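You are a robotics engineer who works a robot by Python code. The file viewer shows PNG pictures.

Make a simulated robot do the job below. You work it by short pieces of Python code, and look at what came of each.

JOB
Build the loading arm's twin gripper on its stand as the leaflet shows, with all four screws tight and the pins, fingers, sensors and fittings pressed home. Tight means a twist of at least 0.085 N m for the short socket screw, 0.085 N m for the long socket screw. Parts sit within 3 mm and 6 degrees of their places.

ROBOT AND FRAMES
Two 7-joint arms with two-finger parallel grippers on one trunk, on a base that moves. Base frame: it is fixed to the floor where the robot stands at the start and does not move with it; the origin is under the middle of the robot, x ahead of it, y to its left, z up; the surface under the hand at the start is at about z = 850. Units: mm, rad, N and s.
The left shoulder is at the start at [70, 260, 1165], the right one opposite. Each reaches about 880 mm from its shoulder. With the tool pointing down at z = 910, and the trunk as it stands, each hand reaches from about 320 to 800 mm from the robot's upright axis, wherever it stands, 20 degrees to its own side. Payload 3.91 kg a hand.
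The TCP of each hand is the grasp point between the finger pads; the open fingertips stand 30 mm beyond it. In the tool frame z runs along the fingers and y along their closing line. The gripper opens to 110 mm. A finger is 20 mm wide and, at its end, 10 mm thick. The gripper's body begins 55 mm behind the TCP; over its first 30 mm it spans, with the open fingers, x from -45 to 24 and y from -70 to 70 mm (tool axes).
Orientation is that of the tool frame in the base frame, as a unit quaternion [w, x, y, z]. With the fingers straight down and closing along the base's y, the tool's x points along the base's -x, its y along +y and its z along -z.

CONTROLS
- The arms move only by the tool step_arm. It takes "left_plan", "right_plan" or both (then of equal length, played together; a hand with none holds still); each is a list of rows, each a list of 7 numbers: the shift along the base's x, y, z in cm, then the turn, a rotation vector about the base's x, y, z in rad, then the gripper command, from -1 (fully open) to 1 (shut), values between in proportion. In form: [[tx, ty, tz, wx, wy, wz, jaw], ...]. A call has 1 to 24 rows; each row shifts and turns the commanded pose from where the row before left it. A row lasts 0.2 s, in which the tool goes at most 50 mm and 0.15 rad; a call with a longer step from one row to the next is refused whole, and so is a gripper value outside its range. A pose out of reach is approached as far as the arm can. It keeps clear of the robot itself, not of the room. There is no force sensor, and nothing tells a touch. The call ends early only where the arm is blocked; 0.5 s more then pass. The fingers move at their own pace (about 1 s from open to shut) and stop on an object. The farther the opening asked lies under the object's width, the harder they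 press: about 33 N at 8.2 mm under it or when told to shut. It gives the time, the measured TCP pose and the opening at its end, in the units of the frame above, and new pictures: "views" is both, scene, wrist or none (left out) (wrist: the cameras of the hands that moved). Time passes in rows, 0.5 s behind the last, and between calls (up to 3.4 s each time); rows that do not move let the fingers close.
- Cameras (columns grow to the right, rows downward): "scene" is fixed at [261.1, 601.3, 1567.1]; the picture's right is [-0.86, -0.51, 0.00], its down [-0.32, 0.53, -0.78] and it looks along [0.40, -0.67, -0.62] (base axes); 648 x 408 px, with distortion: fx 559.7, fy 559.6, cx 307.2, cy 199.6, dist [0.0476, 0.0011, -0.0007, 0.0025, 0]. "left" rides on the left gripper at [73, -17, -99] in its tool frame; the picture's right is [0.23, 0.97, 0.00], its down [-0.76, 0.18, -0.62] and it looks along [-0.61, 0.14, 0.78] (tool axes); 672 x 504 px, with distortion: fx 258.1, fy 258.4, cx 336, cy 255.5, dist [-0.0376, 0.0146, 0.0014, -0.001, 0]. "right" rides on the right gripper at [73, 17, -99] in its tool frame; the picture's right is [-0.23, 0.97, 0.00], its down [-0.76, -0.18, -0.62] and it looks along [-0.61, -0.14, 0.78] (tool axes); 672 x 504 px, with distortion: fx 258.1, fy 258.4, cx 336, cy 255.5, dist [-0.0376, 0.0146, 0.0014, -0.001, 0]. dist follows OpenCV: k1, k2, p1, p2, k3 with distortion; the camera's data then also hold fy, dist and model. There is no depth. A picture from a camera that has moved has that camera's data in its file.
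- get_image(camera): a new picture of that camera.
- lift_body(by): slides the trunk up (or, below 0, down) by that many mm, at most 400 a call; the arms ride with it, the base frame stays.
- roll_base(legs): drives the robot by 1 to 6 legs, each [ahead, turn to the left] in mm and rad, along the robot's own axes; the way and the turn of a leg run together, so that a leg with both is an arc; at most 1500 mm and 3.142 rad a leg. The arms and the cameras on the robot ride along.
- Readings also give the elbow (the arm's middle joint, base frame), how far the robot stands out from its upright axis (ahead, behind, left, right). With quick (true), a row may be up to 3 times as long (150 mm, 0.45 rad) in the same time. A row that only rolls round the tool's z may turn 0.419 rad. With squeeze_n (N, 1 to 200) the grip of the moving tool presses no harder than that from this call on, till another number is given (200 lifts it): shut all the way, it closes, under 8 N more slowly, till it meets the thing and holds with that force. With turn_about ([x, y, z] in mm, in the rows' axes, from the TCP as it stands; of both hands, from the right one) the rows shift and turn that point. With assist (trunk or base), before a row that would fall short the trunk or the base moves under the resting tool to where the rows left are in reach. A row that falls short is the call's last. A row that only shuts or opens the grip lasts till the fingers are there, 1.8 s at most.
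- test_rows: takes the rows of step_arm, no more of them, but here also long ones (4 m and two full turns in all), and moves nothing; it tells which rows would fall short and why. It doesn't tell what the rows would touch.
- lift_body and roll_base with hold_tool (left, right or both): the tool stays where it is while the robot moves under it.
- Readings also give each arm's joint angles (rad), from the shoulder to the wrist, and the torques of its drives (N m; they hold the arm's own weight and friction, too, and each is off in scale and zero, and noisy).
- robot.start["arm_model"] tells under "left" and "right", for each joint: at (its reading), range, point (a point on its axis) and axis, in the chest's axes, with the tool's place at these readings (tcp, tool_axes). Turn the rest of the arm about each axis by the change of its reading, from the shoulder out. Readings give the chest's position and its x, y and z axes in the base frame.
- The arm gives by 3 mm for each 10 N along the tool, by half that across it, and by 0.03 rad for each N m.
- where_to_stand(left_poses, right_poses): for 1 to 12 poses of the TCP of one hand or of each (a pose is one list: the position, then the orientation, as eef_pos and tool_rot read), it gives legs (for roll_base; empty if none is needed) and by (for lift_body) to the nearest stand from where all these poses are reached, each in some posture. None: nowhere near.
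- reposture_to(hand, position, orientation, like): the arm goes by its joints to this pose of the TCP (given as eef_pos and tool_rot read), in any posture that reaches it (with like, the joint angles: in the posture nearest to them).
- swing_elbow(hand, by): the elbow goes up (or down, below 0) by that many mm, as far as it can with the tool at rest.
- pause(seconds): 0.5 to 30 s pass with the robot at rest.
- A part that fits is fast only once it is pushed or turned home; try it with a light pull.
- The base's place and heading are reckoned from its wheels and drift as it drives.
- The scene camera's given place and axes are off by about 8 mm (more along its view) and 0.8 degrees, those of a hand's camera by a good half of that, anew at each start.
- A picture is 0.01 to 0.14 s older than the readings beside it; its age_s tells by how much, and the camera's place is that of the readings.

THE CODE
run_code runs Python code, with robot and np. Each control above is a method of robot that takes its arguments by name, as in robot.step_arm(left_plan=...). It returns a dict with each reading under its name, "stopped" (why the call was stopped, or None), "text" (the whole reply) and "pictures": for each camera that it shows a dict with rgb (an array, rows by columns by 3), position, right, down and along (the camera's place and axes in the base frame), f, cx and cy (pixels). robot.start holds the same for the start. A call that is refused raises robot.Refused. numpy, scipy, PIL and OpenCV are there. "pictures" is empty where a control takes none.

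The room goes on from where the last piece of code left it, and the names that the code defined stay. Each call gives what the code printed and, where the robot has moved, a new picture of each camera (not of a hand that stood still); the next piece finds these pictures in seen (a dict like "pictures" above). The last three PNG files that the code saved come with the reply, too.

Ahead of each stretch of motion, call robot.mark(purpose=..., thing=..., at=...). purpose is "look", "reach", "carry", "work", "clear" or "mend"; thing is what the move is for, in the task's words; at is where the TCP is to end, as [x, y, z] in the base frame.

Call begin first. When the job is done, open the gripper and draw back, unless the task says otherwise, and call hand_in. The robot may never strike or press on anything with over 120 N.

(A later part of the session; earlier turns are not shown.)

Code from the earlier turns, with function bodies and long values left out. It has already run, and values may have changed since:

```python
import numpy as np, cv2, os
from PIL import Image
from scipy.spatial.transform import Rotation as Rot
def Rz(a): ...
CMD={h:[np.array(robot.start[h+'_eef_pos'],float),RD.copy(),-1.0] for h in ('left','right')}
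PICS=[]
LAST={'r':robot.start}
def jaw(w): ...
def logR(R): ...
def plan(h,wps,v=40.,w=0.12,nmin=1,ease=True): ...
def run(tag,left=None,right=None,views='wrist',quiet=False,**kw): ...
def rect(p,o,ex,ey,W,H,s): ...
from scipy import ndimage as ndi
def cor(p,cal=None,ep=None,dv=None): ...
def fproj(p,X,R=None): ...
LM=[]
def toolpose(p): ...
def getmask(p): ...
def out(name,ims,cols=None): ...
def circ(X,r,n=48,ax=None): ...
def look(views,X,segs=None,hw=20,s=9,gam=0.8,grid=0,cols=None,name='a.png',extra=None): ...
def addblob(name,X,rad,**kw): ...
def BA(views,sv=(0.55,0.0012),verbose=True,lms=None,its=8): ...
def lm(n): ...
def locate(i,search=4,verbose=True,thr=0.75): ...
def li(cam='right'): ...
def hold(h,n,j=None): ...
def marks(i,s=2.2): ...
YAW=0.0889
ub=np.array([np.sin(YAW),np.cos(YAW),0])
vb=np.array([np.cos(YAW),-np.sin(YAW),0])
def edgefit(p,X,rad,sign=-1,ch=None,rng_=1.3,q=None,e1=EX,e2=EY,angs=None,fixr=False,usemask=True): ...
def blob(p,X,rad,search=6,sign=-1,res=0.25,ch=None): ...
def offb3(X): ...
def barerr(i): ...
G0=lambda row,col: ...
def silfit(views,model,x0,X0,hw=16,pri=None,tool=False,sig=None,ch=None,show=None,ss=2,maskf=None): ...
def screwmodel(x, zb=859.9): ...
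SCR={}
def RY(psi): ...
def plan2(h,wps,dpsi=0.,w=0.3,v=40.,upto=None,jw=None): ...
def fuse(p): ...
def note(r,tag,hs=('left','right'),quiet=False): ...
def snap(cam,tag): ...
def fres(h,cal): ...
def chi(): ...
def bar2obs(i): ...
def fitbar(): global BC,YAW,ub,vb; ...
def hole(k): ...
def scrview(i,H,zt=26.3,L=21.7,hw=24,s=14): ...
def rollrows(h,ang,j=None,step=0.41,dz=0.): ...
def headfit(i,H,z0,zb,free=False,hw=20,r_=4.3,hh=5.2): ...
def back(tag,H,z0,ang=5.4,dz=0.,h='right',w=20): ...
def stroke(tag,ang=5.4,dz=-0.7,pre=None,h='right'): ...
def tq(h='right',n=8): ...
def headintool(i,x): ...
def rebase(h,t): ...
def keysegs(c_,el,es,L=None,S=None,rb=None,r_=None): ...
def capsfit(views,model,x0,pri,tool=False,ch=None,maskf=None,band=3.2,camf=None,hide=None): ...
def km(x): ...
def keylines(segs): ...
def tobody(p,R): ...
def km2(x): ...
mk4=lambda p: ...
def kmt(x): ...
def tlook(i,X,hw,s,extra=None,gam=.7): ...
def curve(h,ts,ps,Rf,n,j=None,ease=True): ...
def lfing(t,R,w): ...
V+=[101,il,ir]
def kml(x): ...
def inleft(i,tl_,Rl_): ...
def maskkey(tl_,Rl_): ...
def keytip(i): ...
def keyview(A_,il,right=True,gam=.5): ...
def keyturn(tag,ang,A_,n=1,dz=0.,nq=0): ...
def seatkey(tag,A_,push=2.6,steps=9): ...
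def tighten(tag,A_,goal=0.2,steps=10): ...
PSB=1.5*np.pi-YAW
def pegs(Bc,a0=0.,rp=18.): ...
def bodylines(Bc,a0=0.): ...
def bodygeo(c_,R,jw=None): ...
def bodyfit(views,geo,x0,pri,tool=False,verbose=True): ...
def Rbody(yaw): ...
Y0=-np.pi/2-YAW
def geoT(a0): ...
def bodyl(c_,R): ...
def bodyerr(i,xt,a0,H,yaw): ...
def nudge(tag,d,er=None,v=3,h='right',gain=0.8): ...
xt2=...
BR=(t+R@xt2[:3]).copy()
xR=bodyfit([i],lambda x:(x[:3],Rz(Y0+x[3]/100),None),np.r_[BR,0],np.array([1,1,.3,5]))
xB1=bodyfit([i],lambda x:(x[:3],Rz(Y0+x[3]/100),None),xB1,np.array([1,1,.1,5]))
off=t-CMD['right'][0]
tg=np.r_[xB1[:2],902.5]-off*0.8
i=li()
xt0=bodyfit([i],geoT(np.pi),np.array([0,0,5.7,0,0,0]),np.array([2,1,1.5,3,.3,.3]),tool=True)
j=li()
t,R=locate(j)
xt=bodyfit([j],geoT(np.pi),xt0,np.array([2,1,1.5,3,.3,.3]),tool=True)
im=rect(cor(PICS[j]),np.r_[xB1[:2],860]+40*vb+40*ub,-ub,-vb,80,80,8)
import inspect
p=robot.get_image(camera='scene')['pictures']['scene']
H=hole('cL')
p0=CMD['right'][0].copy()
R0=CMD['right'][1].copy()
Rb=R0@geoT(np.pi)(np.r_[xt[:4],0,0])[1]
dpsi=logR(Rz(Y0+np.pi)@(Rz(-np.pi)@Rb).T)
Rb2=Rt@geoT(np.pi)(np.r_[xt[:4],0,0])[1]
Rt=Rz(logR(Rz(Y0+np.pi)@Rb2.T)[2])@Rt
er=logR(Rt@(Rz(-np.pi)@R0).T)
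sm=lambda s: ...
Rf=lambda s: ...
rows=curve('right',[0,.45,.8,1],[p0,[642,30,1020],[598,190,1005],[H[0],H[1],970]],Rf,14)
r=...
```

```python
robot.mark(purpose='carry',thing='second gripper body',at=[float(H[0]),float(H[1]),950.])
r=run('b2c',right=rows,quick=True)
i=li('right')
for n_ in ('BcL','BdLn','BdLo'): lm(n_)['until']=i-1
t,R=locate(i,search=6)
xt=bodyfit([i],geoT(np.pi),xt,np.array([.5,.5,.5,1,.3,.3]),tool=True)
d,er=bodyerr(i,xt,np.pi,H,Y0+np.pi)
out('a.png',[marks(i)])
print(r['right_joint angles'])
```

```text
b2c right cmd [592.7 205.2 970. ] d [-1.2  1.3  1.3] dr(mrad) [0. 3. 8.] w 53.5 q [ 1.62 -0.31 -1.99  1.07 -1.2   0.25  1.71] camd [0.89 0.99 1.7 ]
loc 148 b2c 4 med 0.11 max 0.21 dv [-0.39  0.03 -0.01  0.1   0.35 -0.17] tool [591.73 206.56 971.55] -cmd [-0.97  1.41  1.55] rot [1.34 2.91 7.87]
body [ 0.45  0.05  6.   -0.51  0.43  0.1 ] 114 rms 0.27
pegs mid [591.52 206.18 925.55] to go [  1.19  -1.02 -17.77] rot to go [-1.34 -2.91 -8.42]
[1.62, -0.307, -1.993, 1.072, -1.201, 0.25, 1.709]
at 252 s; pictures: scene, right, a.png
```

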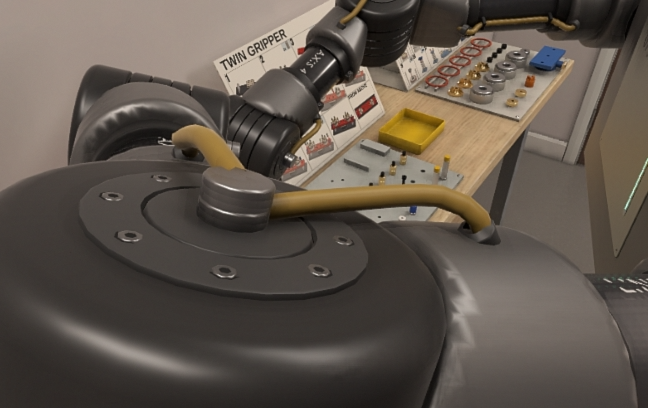

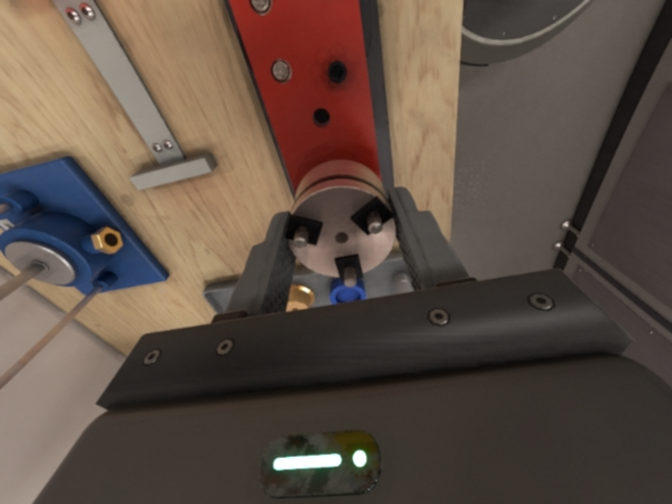

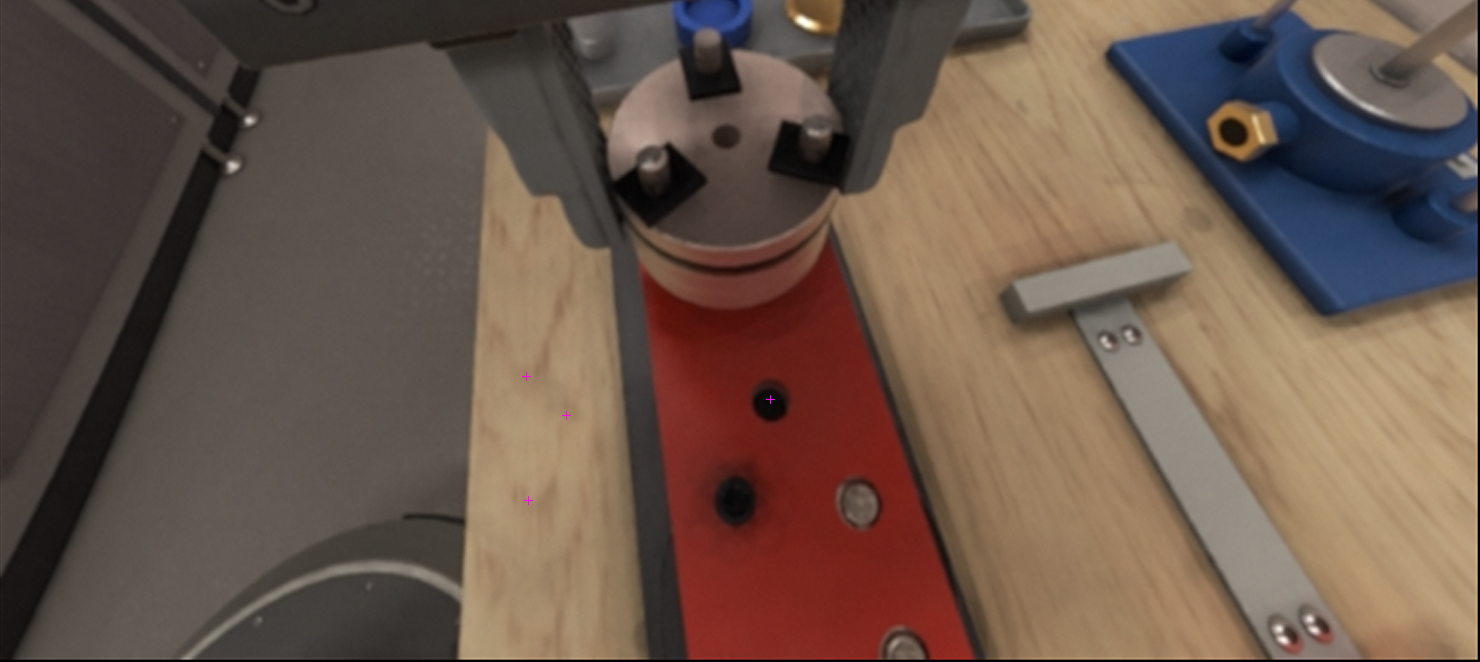

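```python
i,r=nudge('b2d',[d[0],d[1],-9.5],er,v=4)
xt=bodyfit([i],geoT(np.pi),xt,np.array([.3,.3,.3,.5,.3,.3]),tool=True)
d,er=bodyerr(i,xt,np.pi,H,Y0+np.pi)
out('a.png',look([i],H+[0,0,20],None,hw=70,s=7,name=None,extra=[circ(H,27),circ(hole('sL'),4.9)]))
print(r['right_joint angles'],r['right_joint torques'])
```

```text
loc 149 b2d 4 med 0.08 max 0.18 dv [-0.06 -1.   -0.63 -1.02 -0.34 -0.03] tool [593.38 206.37 961.27] -cmd [-0.27  2.03  0.77] rot [-0.04  7.46  6.54]
body [ 0.48  0.04  5.96 -0.46  0.35  0.18] 114 rms 0.26
pegs mid [593.09 205.82 915.31] to go [-0.39 -0.67 -7.54] rot to go [ 1.41 -4.55  0.89]
[1.599, -0.312, -2.005, 1.049, -1.192, 0.243, 1.703] [24.67, 3.87, 6.11, -1.82, 0.07, -0.04, -0.21]
at 253 s; pictures: scene, right, a.png
```

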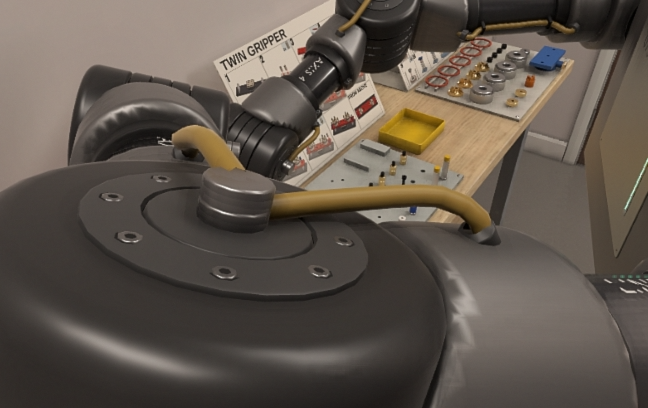

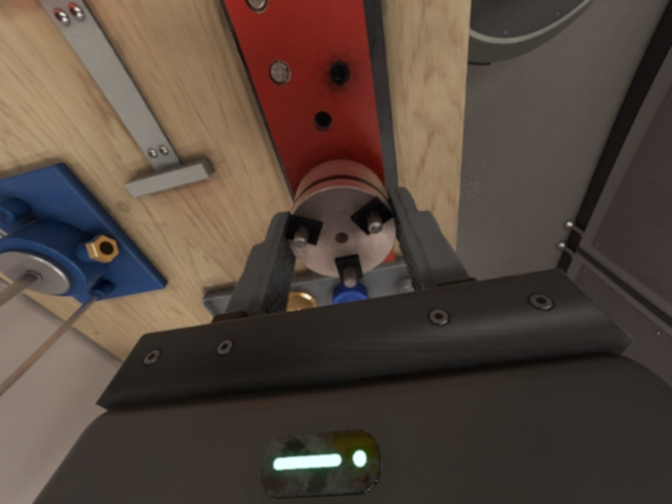

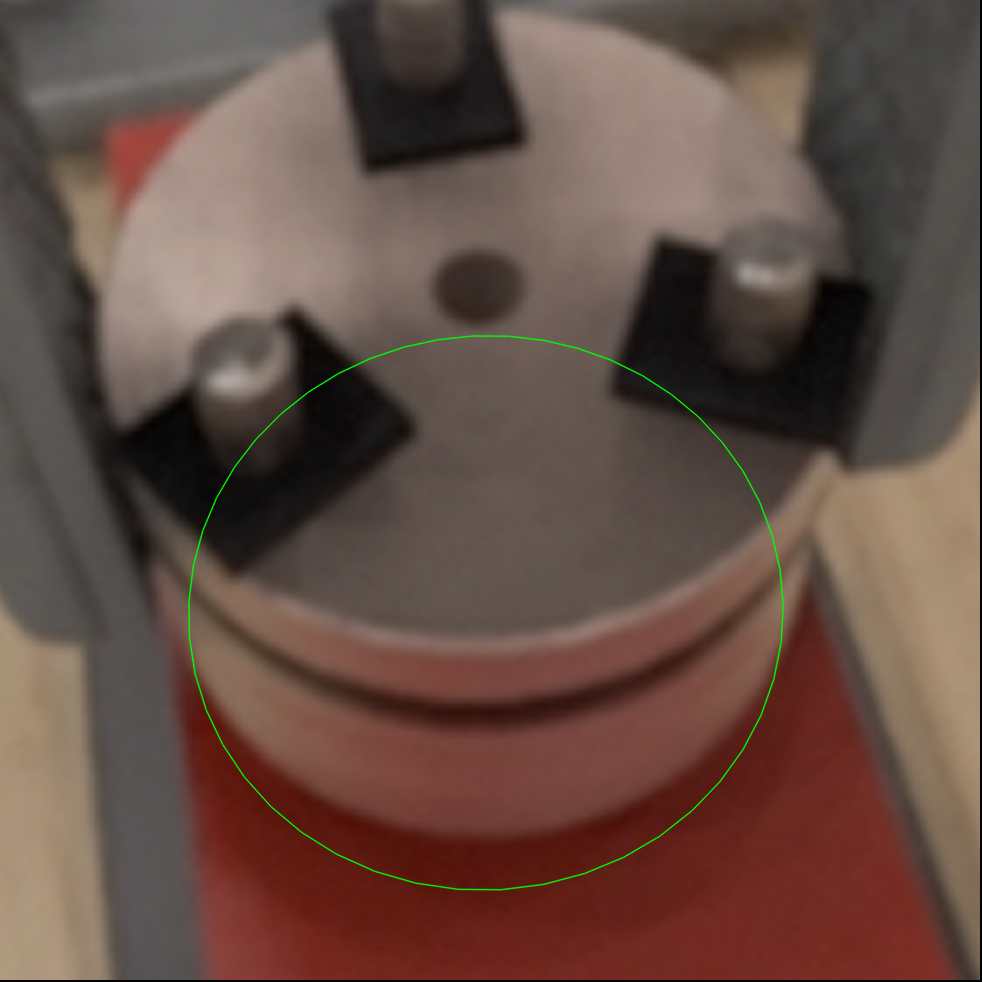

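```python
i,r=nudge('b2e',[d[0],d[1],-7.5],er,v=2.5)
d,er=bodyerr(i,xt,np.pi,H,Y0+np.pi)
xt2=bodyfit([i],geoT(np.pi),xt,np.array([.3,.3,.3,.5,.3,.3]),tool=True)
print(r['right_joint angles'],r['right_joint torques'])
```

```text
loc 150 b2e 4 med 0.18 max 0.26 dv [-0.28  0.35  0.97 -0.22  0.86  1.08] tool [593.44 205.98 956.34] -cmd [0.09 2.17 3.34] rot [4.82 5.87 4.54]
pegs mid [593.43 205.73 910.38] to go [-0.72 -0.57 -2.61] rot to go [-4.9   1.56  2.02]
body [ 0.53  0.06  5.89 -0.4   0.35  0.2 ] 114 rms 0.27
[1.588, -0.311, -2.009, 1.047, -1.183, 0.23, 1.702] [22.47, 2.77, 4.7, -2.03, 0.16, -0.15, -0.25]
at 254 s; pictures: scene, right
```

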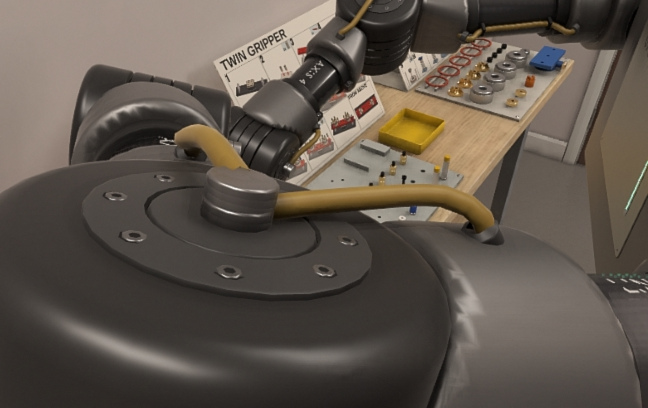

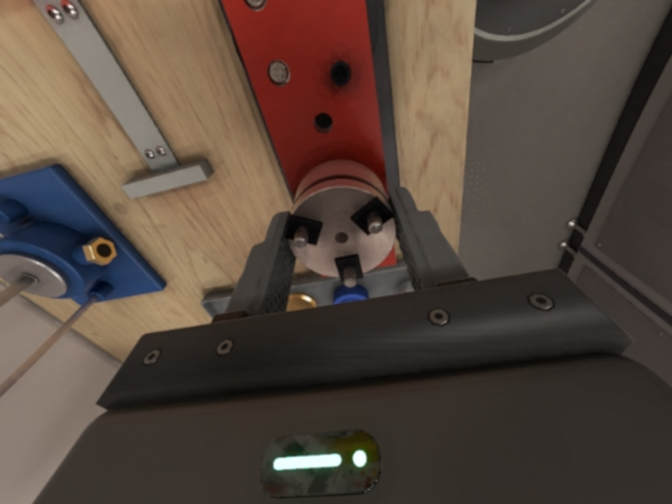

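```python
i,r=nudge('b2f',[d[0]*1.3,d[1]*1.3,-0.5],er*0.8,v=1.0,gain=1.0)
d,er=bodyerr(i,xt,np.pi,H,Y0+np.pi)
print(r['right_joint angles'],r['right_joint torques'])
```

```text
loc 151 b2f 4 med 0.14 max 0.19 dv [ 0.23 -0.21 -0.13  0.15 -0.13 -0.53] tool [592.79 205.78 952.94] -cmd [0.39 2.72 0.44] rot [8.2  3.23 5.67]
pegs mid [592.85 205.51 906.98] to go [-0.14 -0.35  0.8 ] rot to go [-4.37  2.98 -0.73]
[1.583, -0.309, -2.009, 1.054, -1.182, 0.22, 1.707] [24.84, 3.1, 5.83, -2.71, -0.04, 0.14, -0.2]
at 254 s; pictures: scene, right
```

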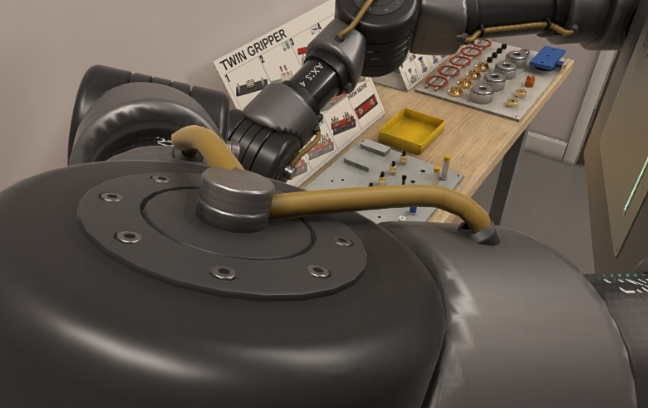

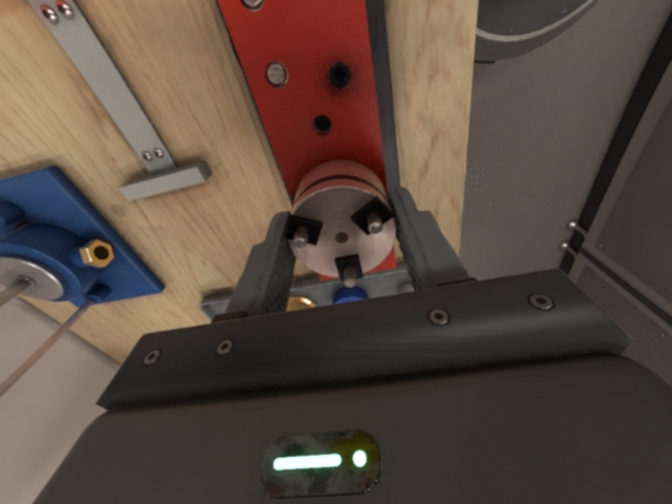

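```python
i,r=nudge('b2h',[d[0],d[1],-7.5],er*0.5,v=2.5)
d,er=bodyerr(i,xt,np.pi,H,Y0+np.pi)
xt2=bodyfit([i],geoT(np.pi),xt,np.array([.3,.3,.3,.5,.3,.3]),tool=True)
print(r['right_joint angles'],r['right_joint torques'])
out('a.png',look([i],H+[0,0,20],None,hw=70,s=7,name=None,extra=[circ(H,27),circ(hole('sL'),4.9)]))
```

```text
loc 152 b2h 4 med 0.08 max 0.11 dv [-0.55 -0.27 -0.08 -0.28  0.46  0.25] tool [592.46 205.66 950.33] -cmd [0.17 2.88 5.33] rot [ 5.59 -1.35  5.43]
pegs mid [592.65 205.16 904.37] to go [ 0.05 -0.01  3.41] rot to go [ 0.42  6.08 -0.14]
body [ 0.55  0.06  5.85 -0.34  0.21  0.11] 115 rms 0.26
[1.576, -0.316, -2.016, 1.04, -1.182, 0.22, 1.703] [19.85, 2.8, 4.7, -1.19, 0.05, 0.32, -0.22]
at 255 s; pictures: scene, a.png
```

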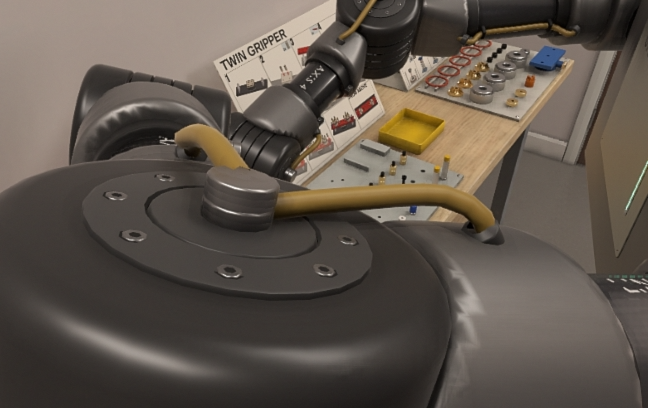

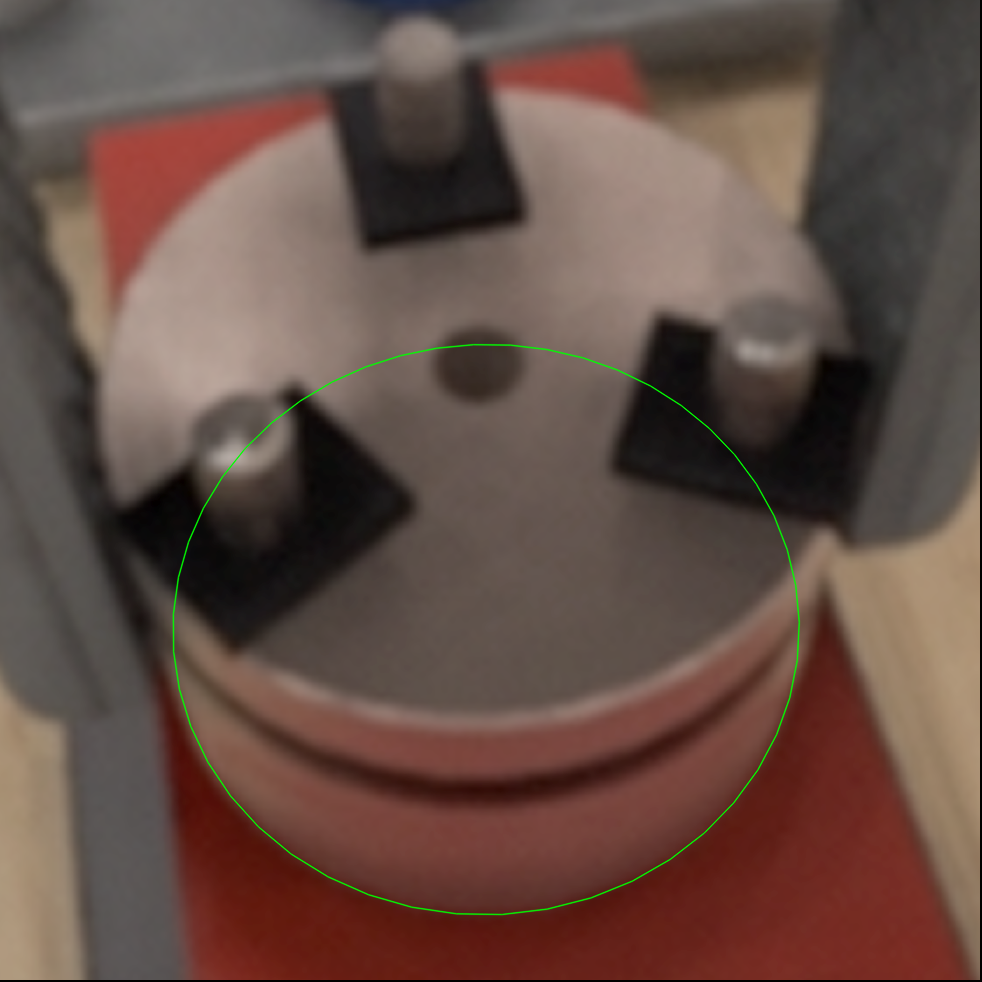

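```python
t,R=toolpose(PICS[i]);p0=CMD['right'][0].copy()
robot.mark(purpose='clear',thing='second gripper body',at=[float(p0[0]),float(p0[1]),1005.])
rows=plan('right',[(p0+[0,0,4.5],None,None,5)],ease=False)+[[0,0,0,0,0,0,jaw(72)]]
CMD_s=[CMD['right'][0].copy(),CMD['right'][1].copy(),CMD['right'][2]]
rows+=[[0,0,z,0,0,0,jaw(72)] for z in (1.0,2.2,2.2)]
r=run('b2r',right=rows)
i=li('right');t,R=locate(i)
geoW=lambda a0:(lambda x:(x[:3],Rot.from_rotvec([x[4]/100,x[5]/100,0]).as_matrix()@Rz(a0+x[3]/100),None))
xL=bodyfit([i],geoW(Y0+np.pi),np.r_[H[:2],943.8,0,0,0],np.array([2,2,.3,3,.2,.2]))
c_,Rb,_=geoW(Y0+np.pi)(xL)
out('a.png',look([i],H+[0,0,20],None,hw=55,s=8,name=None,extra=bodyl(c_,Rb)+[circ(H,27)]));print(xR)
```

```text
b2r right cmd [ 592.3  202.8 1003.5] d [ 0.1  3.  -0.2] dr(mrad) [7. 0. 6.] w 72.2 q [ 1.67 -0.29 -1.94  1.11 -1.26  0.25  1.73] camd [-0.49  3.42 -0.32]
loc 153 b2r 6 med 0.10 max 0.42 dv [-0.32 -0.3   0.39 -0.07  0.01  0.51] tool [ 591.71  206.07 1003.87] -cmd [-0.58  3.29  0.37] rot [ 6.77 -0.67  5.13]
body [592.56 205.3  943.73   0.16  -0.03   0.02] 125 rms 0.27
[577.96  38.01 943.63  -0.19]
at 257 s; pictures: scene, right, a.png
```

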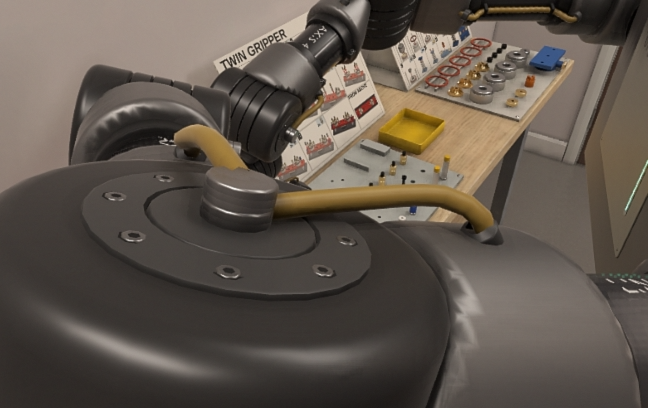

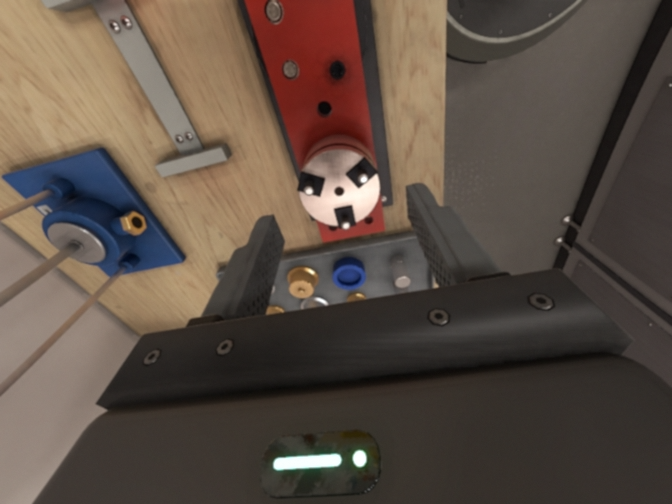

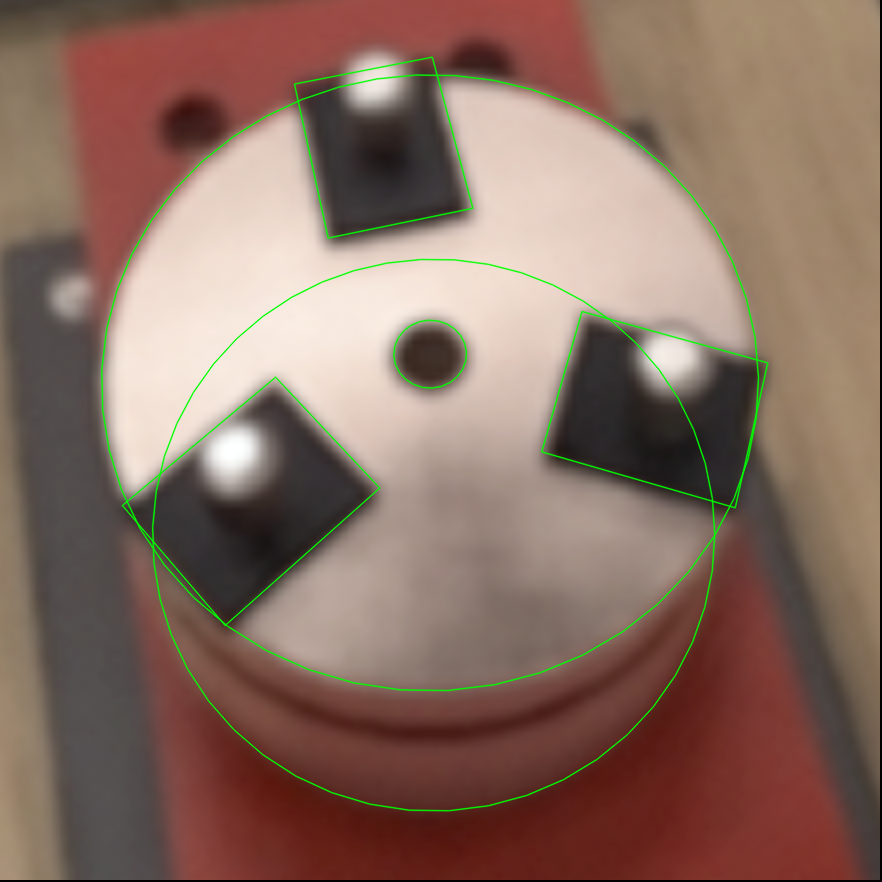

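```python
l=addblob('BodyL',xL[:3],3.1,since=i);l['sd']=np.ones(3)*.2;l['obs'][i]=blob(PICS[i],l['X'],3.1,3);V.append(i)
for n_ in ('BfarL','BnearL'): lm(n_)['obs'].pop(i,None)
print(SCR)
rebase('right',t);CMD['right'][1]=R
RS=RY(np.pi/2-YAW);S_=np.array(SCR[2][:3]) ;p0=CMD['right'][0].copy();R0=R.copy();er=logR(RS@R0.T)
robot.mark(purpose='reach',thing='long socket screw',at=[float(S_[0]),float(S_[1]),926.5])
rows=curve('right',[0,.45,.8,1],[p0,[577,20,1004],[561,-160,985],[S_[0],S_[1],943]],lambda s:Rot.from_rotvec(er*s).as_matrix()@R0,12,j=jaw(24))
r=run('l1a',right=rows,quick=True)
i=li('right');t,R=locate(i,search=6);out('a.png',[marks(i)])
```

```text
{0: array([ 566.8 , -113.51,  875.83,    4.69,    3.55,    0.17,    0.26]), 1: array([ 563.37, -158.43,  876.01,    4.51,    6.37,    0.06,    0.49]), 2: array([ 559.26, -204.08,  902.22,    4.29,    5.65,    0.15,    0.13]), 3: array([ 555.16, -249.8 ,  902.42,    4.29,    5.86,    0.32,   -0.03])}
right max step 5.55 0.0
l1a right cmd [ 559.3 -204.1  943. ] d [-0.1 -1.9 -0.6] dr(mrad) [ 0.  0. -5.] w 23.5 q [ 1.64  0.81 -2.1   2.15 -1.14 -0.21  1.59] camd [ 1.13 -1.61  0.2 ]
loc 154 l1a 5 med 0.11 max 0.26 dv [ 0.06 -0.56 -0.29 -0.62  0.63  0.03] tool [ 559.99 -206.56  942.44] -cmd [ 0.73 -2.47 -0.56] rot [-1.21 -0.49 -3.64]
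at 260 s; pictures: scene, right, a.png
```

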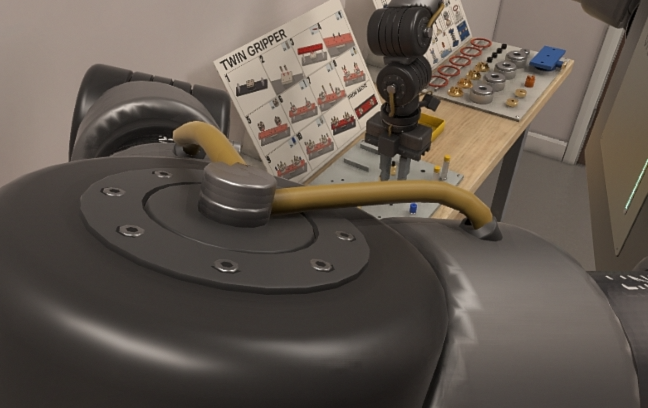

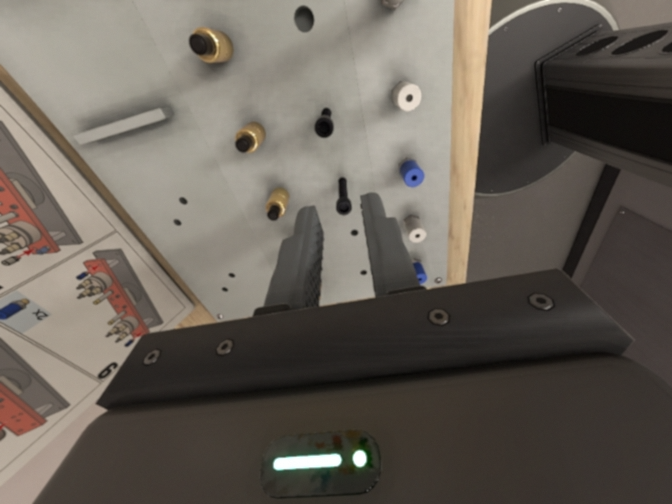

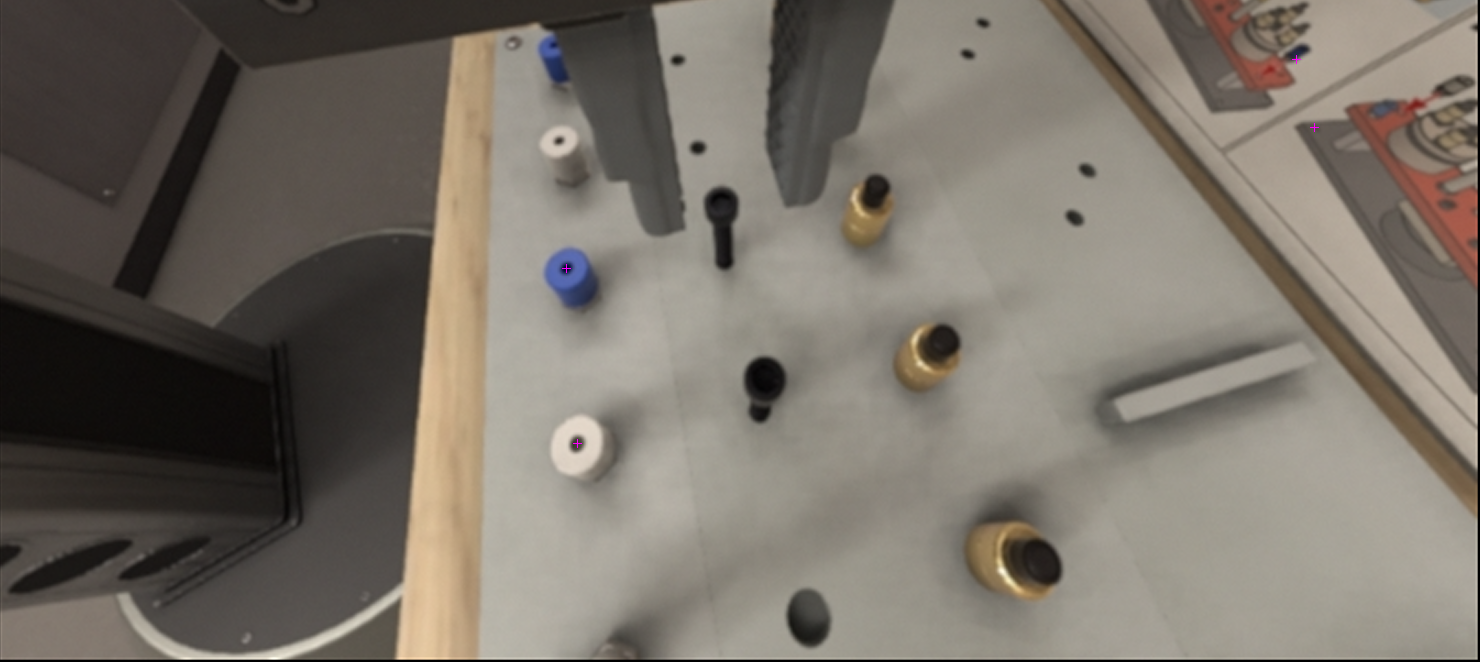

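```python
off=np.array([-0.8,-0.9,0])
for nm,X,rad in (('pk0',G0(1,0)+off,2.6),('pk1',G0(1,1)+off,2.6),('holePinA',G0(1,4)+off,4.7)):
    l=addblob(nm,X,rad,since=110)
    for k in [v for v in V+[i] if v>=135]:
        u=blob(PICS[k],l['X'],rad,4)
        if u is not None: l['obs'][k]=u
    print(nm,{k:(u-fproj(cor(PICS[k]),l['X'])[0]).round(1).tolist() for k,u in l['obs'].items()})
for nm in ('bh2f','bh2o','fit0','fit1'):
    l=lm(nm);print(nm,'sd' in l,l['rad'],blob(PICS[i],l['X'],l['rad'],4),fproj(cor(PICS[i]),l['X'])[0])
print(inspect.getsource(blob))
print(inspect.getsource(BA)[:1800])
```

```text
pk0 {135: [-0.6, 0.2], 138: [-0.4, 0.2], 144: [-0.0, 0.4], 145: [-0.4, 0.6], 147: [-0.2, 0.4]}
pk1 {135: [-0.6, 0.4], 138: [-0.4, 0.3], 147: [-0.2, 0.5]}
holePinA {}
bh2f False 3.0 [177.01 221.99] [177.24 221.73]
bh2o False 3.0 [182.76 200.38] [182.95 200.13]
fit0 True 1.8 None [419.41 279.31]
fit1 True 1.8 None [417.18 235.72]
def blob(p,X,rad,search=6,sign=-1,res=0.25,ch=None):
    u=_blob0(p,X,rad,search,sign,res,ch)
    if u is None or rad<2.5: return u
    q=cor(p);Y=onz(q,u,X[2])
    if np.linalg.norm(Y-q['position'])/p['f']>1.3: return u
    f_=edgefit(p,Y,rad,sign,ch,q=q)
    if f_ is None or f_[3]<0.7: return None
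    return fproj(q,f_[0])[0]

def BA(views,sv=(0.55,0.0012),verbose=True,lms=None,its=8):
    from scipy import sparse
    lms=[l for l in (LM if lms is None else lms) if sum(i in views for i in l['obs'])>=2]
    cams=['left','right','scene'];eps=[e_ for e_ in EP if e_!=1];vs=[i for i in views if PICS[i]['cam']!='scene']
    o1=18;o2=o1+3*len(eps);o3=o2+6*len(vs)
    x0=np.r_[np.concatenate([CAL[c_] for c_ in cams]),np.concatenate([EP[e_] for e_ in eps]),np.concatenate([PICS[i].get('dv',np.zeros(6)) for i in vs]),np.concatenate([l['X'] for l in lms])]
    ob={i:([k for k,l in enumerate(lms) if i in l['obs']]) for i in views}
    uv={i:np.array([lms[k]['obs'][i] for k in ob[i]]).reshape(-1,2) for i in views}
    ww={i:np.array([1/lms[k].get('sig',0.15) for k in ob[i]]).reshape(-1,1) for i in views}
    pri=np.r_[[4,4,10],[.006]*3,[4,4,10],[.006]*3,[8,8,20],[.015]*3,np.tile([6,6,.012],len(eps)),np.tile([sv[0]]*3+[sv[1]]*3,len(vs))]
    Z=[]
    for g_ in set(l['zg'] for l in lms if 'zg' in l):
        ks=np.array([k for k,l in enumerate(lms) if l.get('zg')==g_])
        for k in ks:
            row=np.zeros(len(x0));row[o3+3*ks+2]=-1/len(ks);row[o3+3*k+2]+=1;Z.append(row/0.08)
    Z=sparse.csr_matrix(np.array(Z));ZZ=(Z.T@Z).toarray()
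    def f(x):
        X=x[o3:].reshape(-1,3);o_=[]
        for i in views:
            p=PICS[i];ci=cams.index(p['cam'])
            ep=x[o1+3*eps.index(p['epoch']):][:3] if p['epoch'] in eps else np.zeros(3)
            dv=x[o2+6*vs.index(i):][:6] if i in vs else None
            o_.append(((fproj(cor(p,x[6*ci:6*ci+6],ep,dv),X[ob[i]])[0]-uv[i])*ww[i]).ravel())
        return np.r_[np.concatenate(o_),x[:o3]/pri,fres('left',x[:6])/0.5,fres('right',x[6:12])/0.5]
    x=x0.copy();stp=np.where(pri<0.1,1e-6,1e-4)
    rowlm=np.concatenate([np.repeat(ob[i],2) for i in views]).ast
at 260 s; pictures: none, as the robot has not moved
```

```python
p=PICS[i];q=cor(p)
for nm in ('pk0','pk1','holePinA'):
    l=lm(nm);u=fproj(q,l['X'])[0];f_=edgefit(p,l['X'],l['rad'],-1,None,q=q,usemask=False,rng_=2.0);print(nm,u,f_)
    if f_ is not None and f_[3]>0.7: l['obs'][i]=fproj(q,f_[0])[0]
for nm in ('bh2f','bh2o'):
    l=lm(nm)
    for k in (138,144,145,147,154):
        u=blob(PICS[k],l['X'],l['rad'],3)
        if u is not None: l['obs'][k]=u
    print(nm,list(l['obs']))
V.append(i);BA(V,sv=(.45,.001),verbose=[153,154])
for nm in ('pk0','pk1','holePinA','bh2f','bh2o','fit2','fit3'): print(nm,lm(nm)['X'],lm(nm).get('sd'))
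t,R=toolpose(PICS[i]);print(t)
for k in (2,3):
    x,e_=silfit([i,147,138,135] ,screwmodel,SCR[k]+np.r_[off,0,0,0,0],SCR[k][:3]-[0,0,15],hw=26,pri=np.array([3,3,.3,.05,.05,.5,.5]),maskf=lambda p:ndi.binary_dilation(getmask(p),iterations=4)) if False else silfit([i],screwmodel,SCR[k]+np.r_[off,0,0,0,0],SCR[k][:3]-[0,0,15],hw=30,pri=np.array([3,3,.1,.05,.05,.5,.5]),maskf=lambda p:ndi.binary_dilation(getmask(p),iterations=4))
    print(k,x,e_,'in tool',R.T@(x[:3]-t));SCR[k+10]=x
```

```text
pk0 [363.33 271.84] (array([ 567.08, -112.94,  859.9 ]), np.float64(2.6299237576679015), 0.05083650937623352, 1.0)
pk1 [354.   231.99] (array([ 562.88, -158.79,  859.9 ]), np.float64(2.767770347093113), 0.0492554995275154, 1.0)
holePinA [303.33  18.99] None
bh2f [138, 145, 154]
bh2o [138, 145, 154]
left [ 4.35 -2.35 11.93 -4.08  4.78  0.23] sd [0.15 0.16 0.22 0.67 0.56 0.53]
right [-2.47  2.02  1.24  3.16 -1.53  1.6 ] sd [0.08 0.11 0.15 0.33 0.32 0.35]
scene [-3.49  7.8  -9.87 -7.92 -3.89 10.74] sd [0.91 0.88 0.57 0.85 0.89 0.64]
{0: array([-0.25,  2.77,  4.43])} {'bar': 877.8, 'body': 896.51, 'wood': 849.8, 'fit': 881.68, 'fl': 895.9, 'bar2': 907.71}
153 right b2r 5 med 0.12 max 0.20 [-0.19 -0.24  0.13 -0.16  0.36  0.02]
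154 right l1a 9 med 0.05 max 0.15 [ 0.01 -0.52 -0.21 -0.48  0.51 -0.05]
pk0 [ 566.86 -113.27  860.53] [0.13 0.11 0.24]
pk1 [ 562.75 -159.07  860.63] [0.15 0.12 0.27]
holePinA [ 550.57 -296.58  859.9 ] None
bh2f [ 697.33 -215.28  860.43] [0.15 0.14 0.26]
bh2o [ 679.92 -229.81  860.47] [0.15 0.15 0.26]
fit2 [ 511.88 -200.72  881.69] [0.14 0.15 0.21]
fit3 [ 507.71 -246.52  881.68] [0.15 0.15 0.21]
[ 559.96 -206.5   942.53]
2 [ 558.52 -204.81  902.25    4.46    5.63    0.17   -0.61] 0.99 in tool [-1.59  1.62 40.28]
3 [ 554.42 -250.64  902.47    4.59    5.31   -0.2    -0.44] 1.4 in tool [44.42  1.48 40.1 ]
at 260 s; pictures: none, as the robot has not moved
```

```python
S_=SCR[12][:3];d=S_+[0,0,24.5]-t
i,r=nudge('l1b',d,logR(RS@R.T),v=6,gain=0.9)
hx=headintool(i,SCR[12])
```

```text
loc 155 l1b 6 med 0.08 max 0.12 dv [-0.08 -0.5  -0.08 -0.1  -0.06 -1.1 ] tool [ 556.83 -204.45  927.34] -cmd [-1.13 -1.88  0.12] rot [-2.8   0.33  1.12]
[ 558.64 -204.89  902.29    4.52    5.63   -0.01   -0.63] 1.0 head in tool [ 0.25 -1.87 25.05]
at 261 s; pictures: scene, right
```

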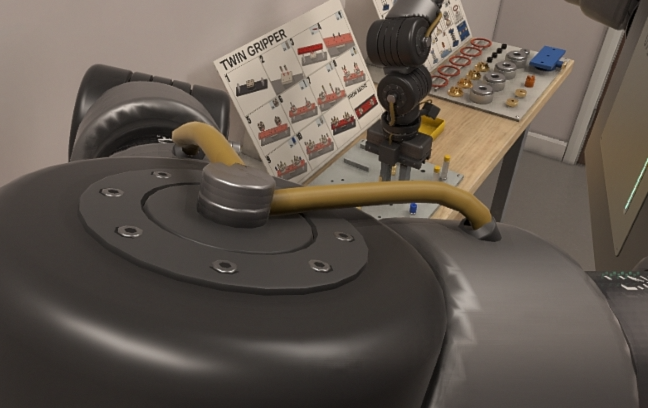

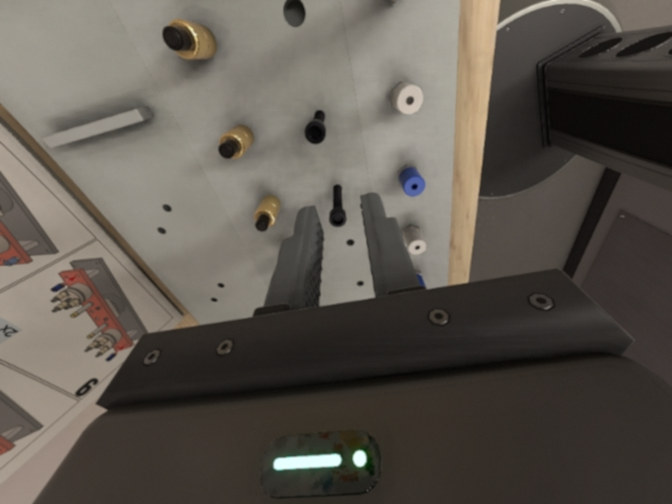

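```python
t,R=toolpose(PICS[i]);d=hx+[0,0,24.5]-t
rows=[[float(d[0]*0.085),float(d[1]*0.085),float(d[2]/10),0,0,0,jaw(15)],[0,0,0,0,0,0,jaw(15)],[0,0,0,0,0,0,1.0]]
r=run('l1g',right=rows);i=li('right');t,R=locate(i)
x,e_=silfit([i],screwmodel,SCR[12],SCR[12][:3]-[0,0,15],hw=30,pri=np.array([3,3,.1,.05,.05,1.5,1.5]),maskf=lambda p:ndi.binary_dilation(getmask(p),iterations=4));print(x,e_,R.T@(x[:3]-t))
out('a.png',scrview(i,np.r_[x[:2],860],zt=24.5,L=42))
```

```text
l1g right cmd [ 559.5 -202.9  926.7] d [-0.5 -1.3  0.7] dr(mrad) [-2.  1.  1.] w 8.3 q [ 1.6   0.79 -2.1   2.12 -1.11 -0.24  1.57] camd [ 0.26 -0.55  2.4 ]
loc 156 l1g 7 med 0.09 max 0.14 dv [-0.04 -0.17 -0.88  0.02  0.8  -1.09] tool [ 559.2  -204.15  927.22] -cmd [-0.3  -1.21  0.55] rot [-2.79  1.28  1.45]
[ 558.93 -205.14  902.25    4.46    5.63   -0.12   -0.1 ] 1.02 [ 0.96  0.15 24.97]
at 262 s; pictures: scene, right, a.png
```

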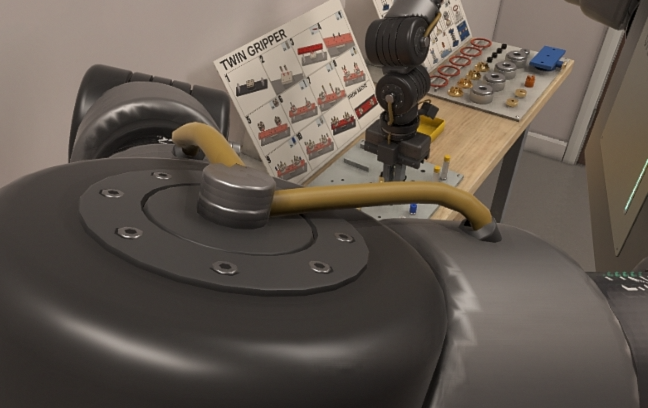

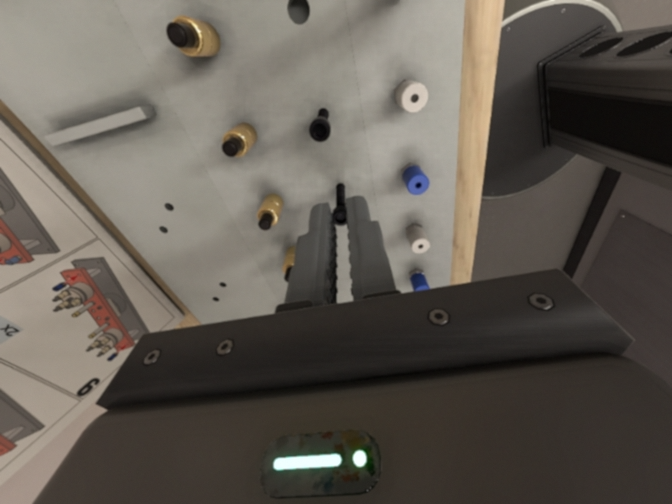

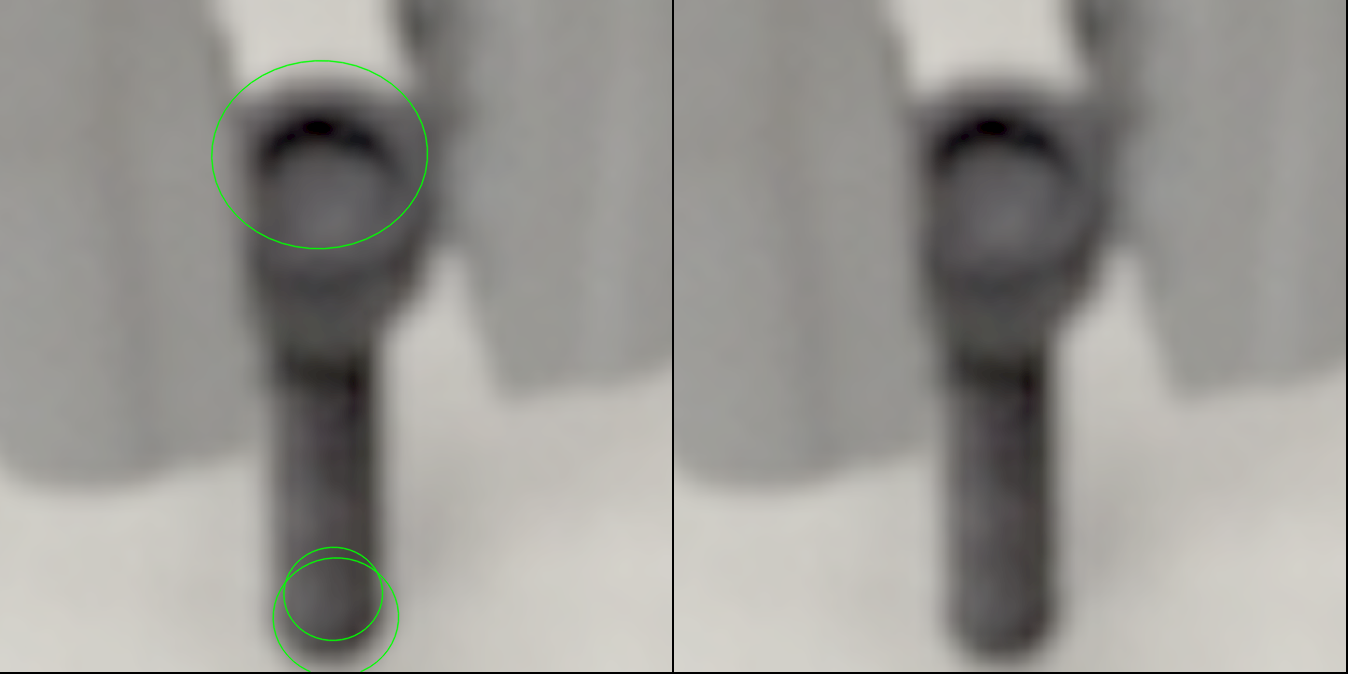

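```python
foot=R.T@(np.r_[x[0]+x[5],x[1]+x[6],860.3]-t);print('foot in tool',foot)
AL=np.r_[xL[:2],943.7];AR=np.r_[xR[:2],943.7]
robot.mark(purpose='carry',thing='long socket screw',at=[float(AL[0]),float(AL[1]),989.])
p0=CMD['right'][0].copy();R0=CMD['right'][1].copy();dofs=t-p0
up=[[0,0,z,0,0,0,1.0] for z in (0.3,0.6,1.2)]
CMD['right'][0]=p0+[0,0,21]
rows=up+curve('right',[0,.17,.5,.85,1],[p0+[0,0,21],[561,-180,1005],[575,-10,1045],[590,175,1043],[AL[0]+0.5,AL[1]-1.0,1027]],lambda s:R0,12)
CMD['right'][0]=p0
r=run('l1c',right=rows,quick=True)
i=li('right');lm('BodyL')['until']=i-1;t,R=locate(i,search=6)
out('a.png',look([i],t+R@[0,0,55],None,hw=40,s=10,name=None,gam=.6,extra=[circ(AL,3.1),circ(t+R@[1,0.1,72],2.5)])+look([i],t+R@[0,0,55],None,hw=40,s=10,name=None,gam=.6))
```

```text
foot in tool [ 0.99  0.19 66.92]
right max step 5.92 0.0
l1c right cmd [ 593.1  204.3 1027. ] d [ 0.1 -1.4  1.4] dr(mrad) [-5.  1.  1.] w 8.3 q [ 1.74 -0.29 -1.97  1.15 -1.22  0.33  1.76] camd [ 1.3  -0.9   0.86]
loc 157 l1c 12 med 0.10 max 0.23 dv [-0.29  1.01 -0.07  0.81  0.46  0.5 ] tool [ 593.36  204.11 1027.99] -cmd [ 0.3  -0.2   0.99] rot [-3.39  1.08  1.76]
at 265 s; pictures: scene, right, a.png
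```

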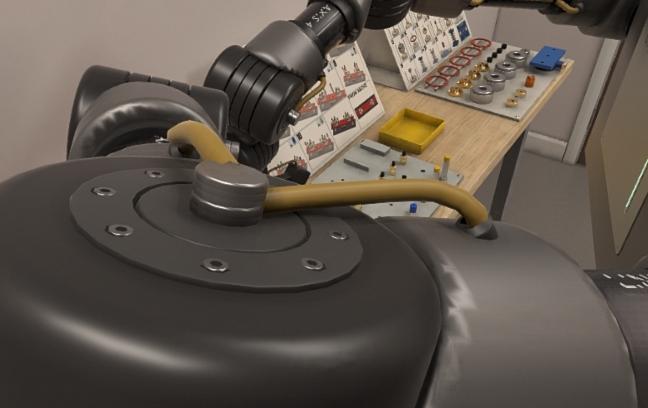

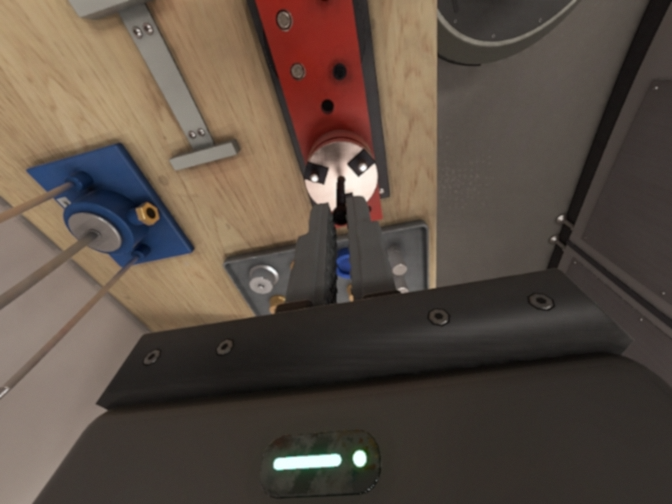

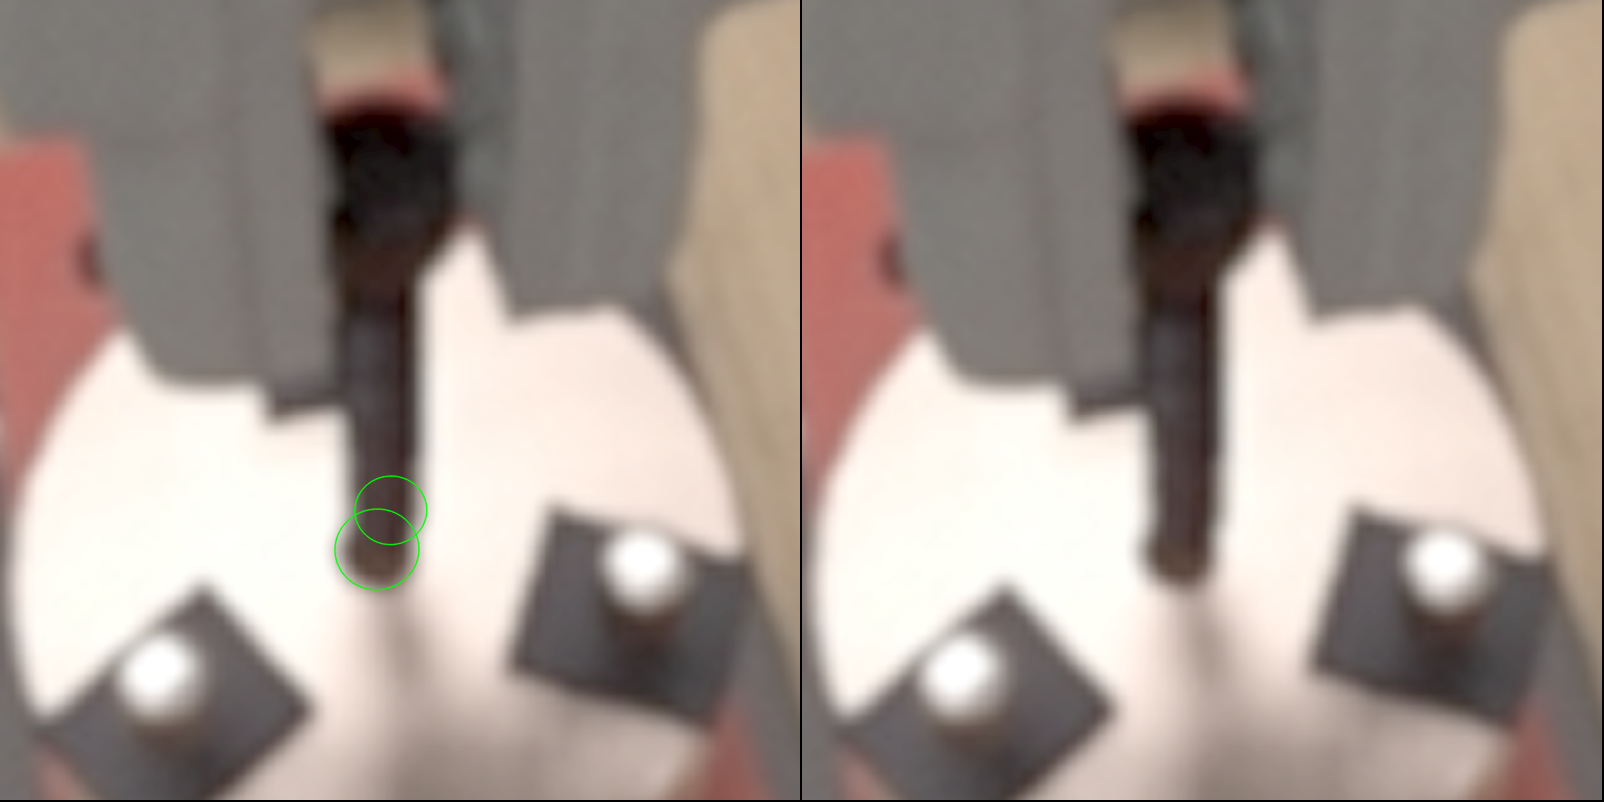

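```python
TS=np.array([1.0,0.1,72.]);d=AL-(t+R@TS);print(d)
i,r=nudge('l1d',[d[0],d[1],d[2]+2.0],logR(RS@R.T),v=4,gain=0.9);t,R=toolpose(PICS[i]);d=AL-(t+R@TS);print(d)
out('a.png',look([i],t+R@[0,0,62],None,hw=24,s=16,name=None,gam=.7,extra=[circ(AL,3.1),circ(t+R@TS,2.5)])+look([i],t+R@[0,0,62],None,hw=24,s=16,name=None,gam=.7))
```

```text
[ -0.49   2.35 -12.3 ]
loc 158 l1d 8 med 0.07 max 0.22 dv [-0.1  -0.58  0.03 -0.72 -0.11 -0.  ] tool [ 594.04  206.09 1016.85] -cmd [ 1.42 -0.33  0.14] rot [-6.29  3.53 -1.11]
[-1.11  0.41 -1.15]
at 266 s; pictures: scene, right, a.png
```

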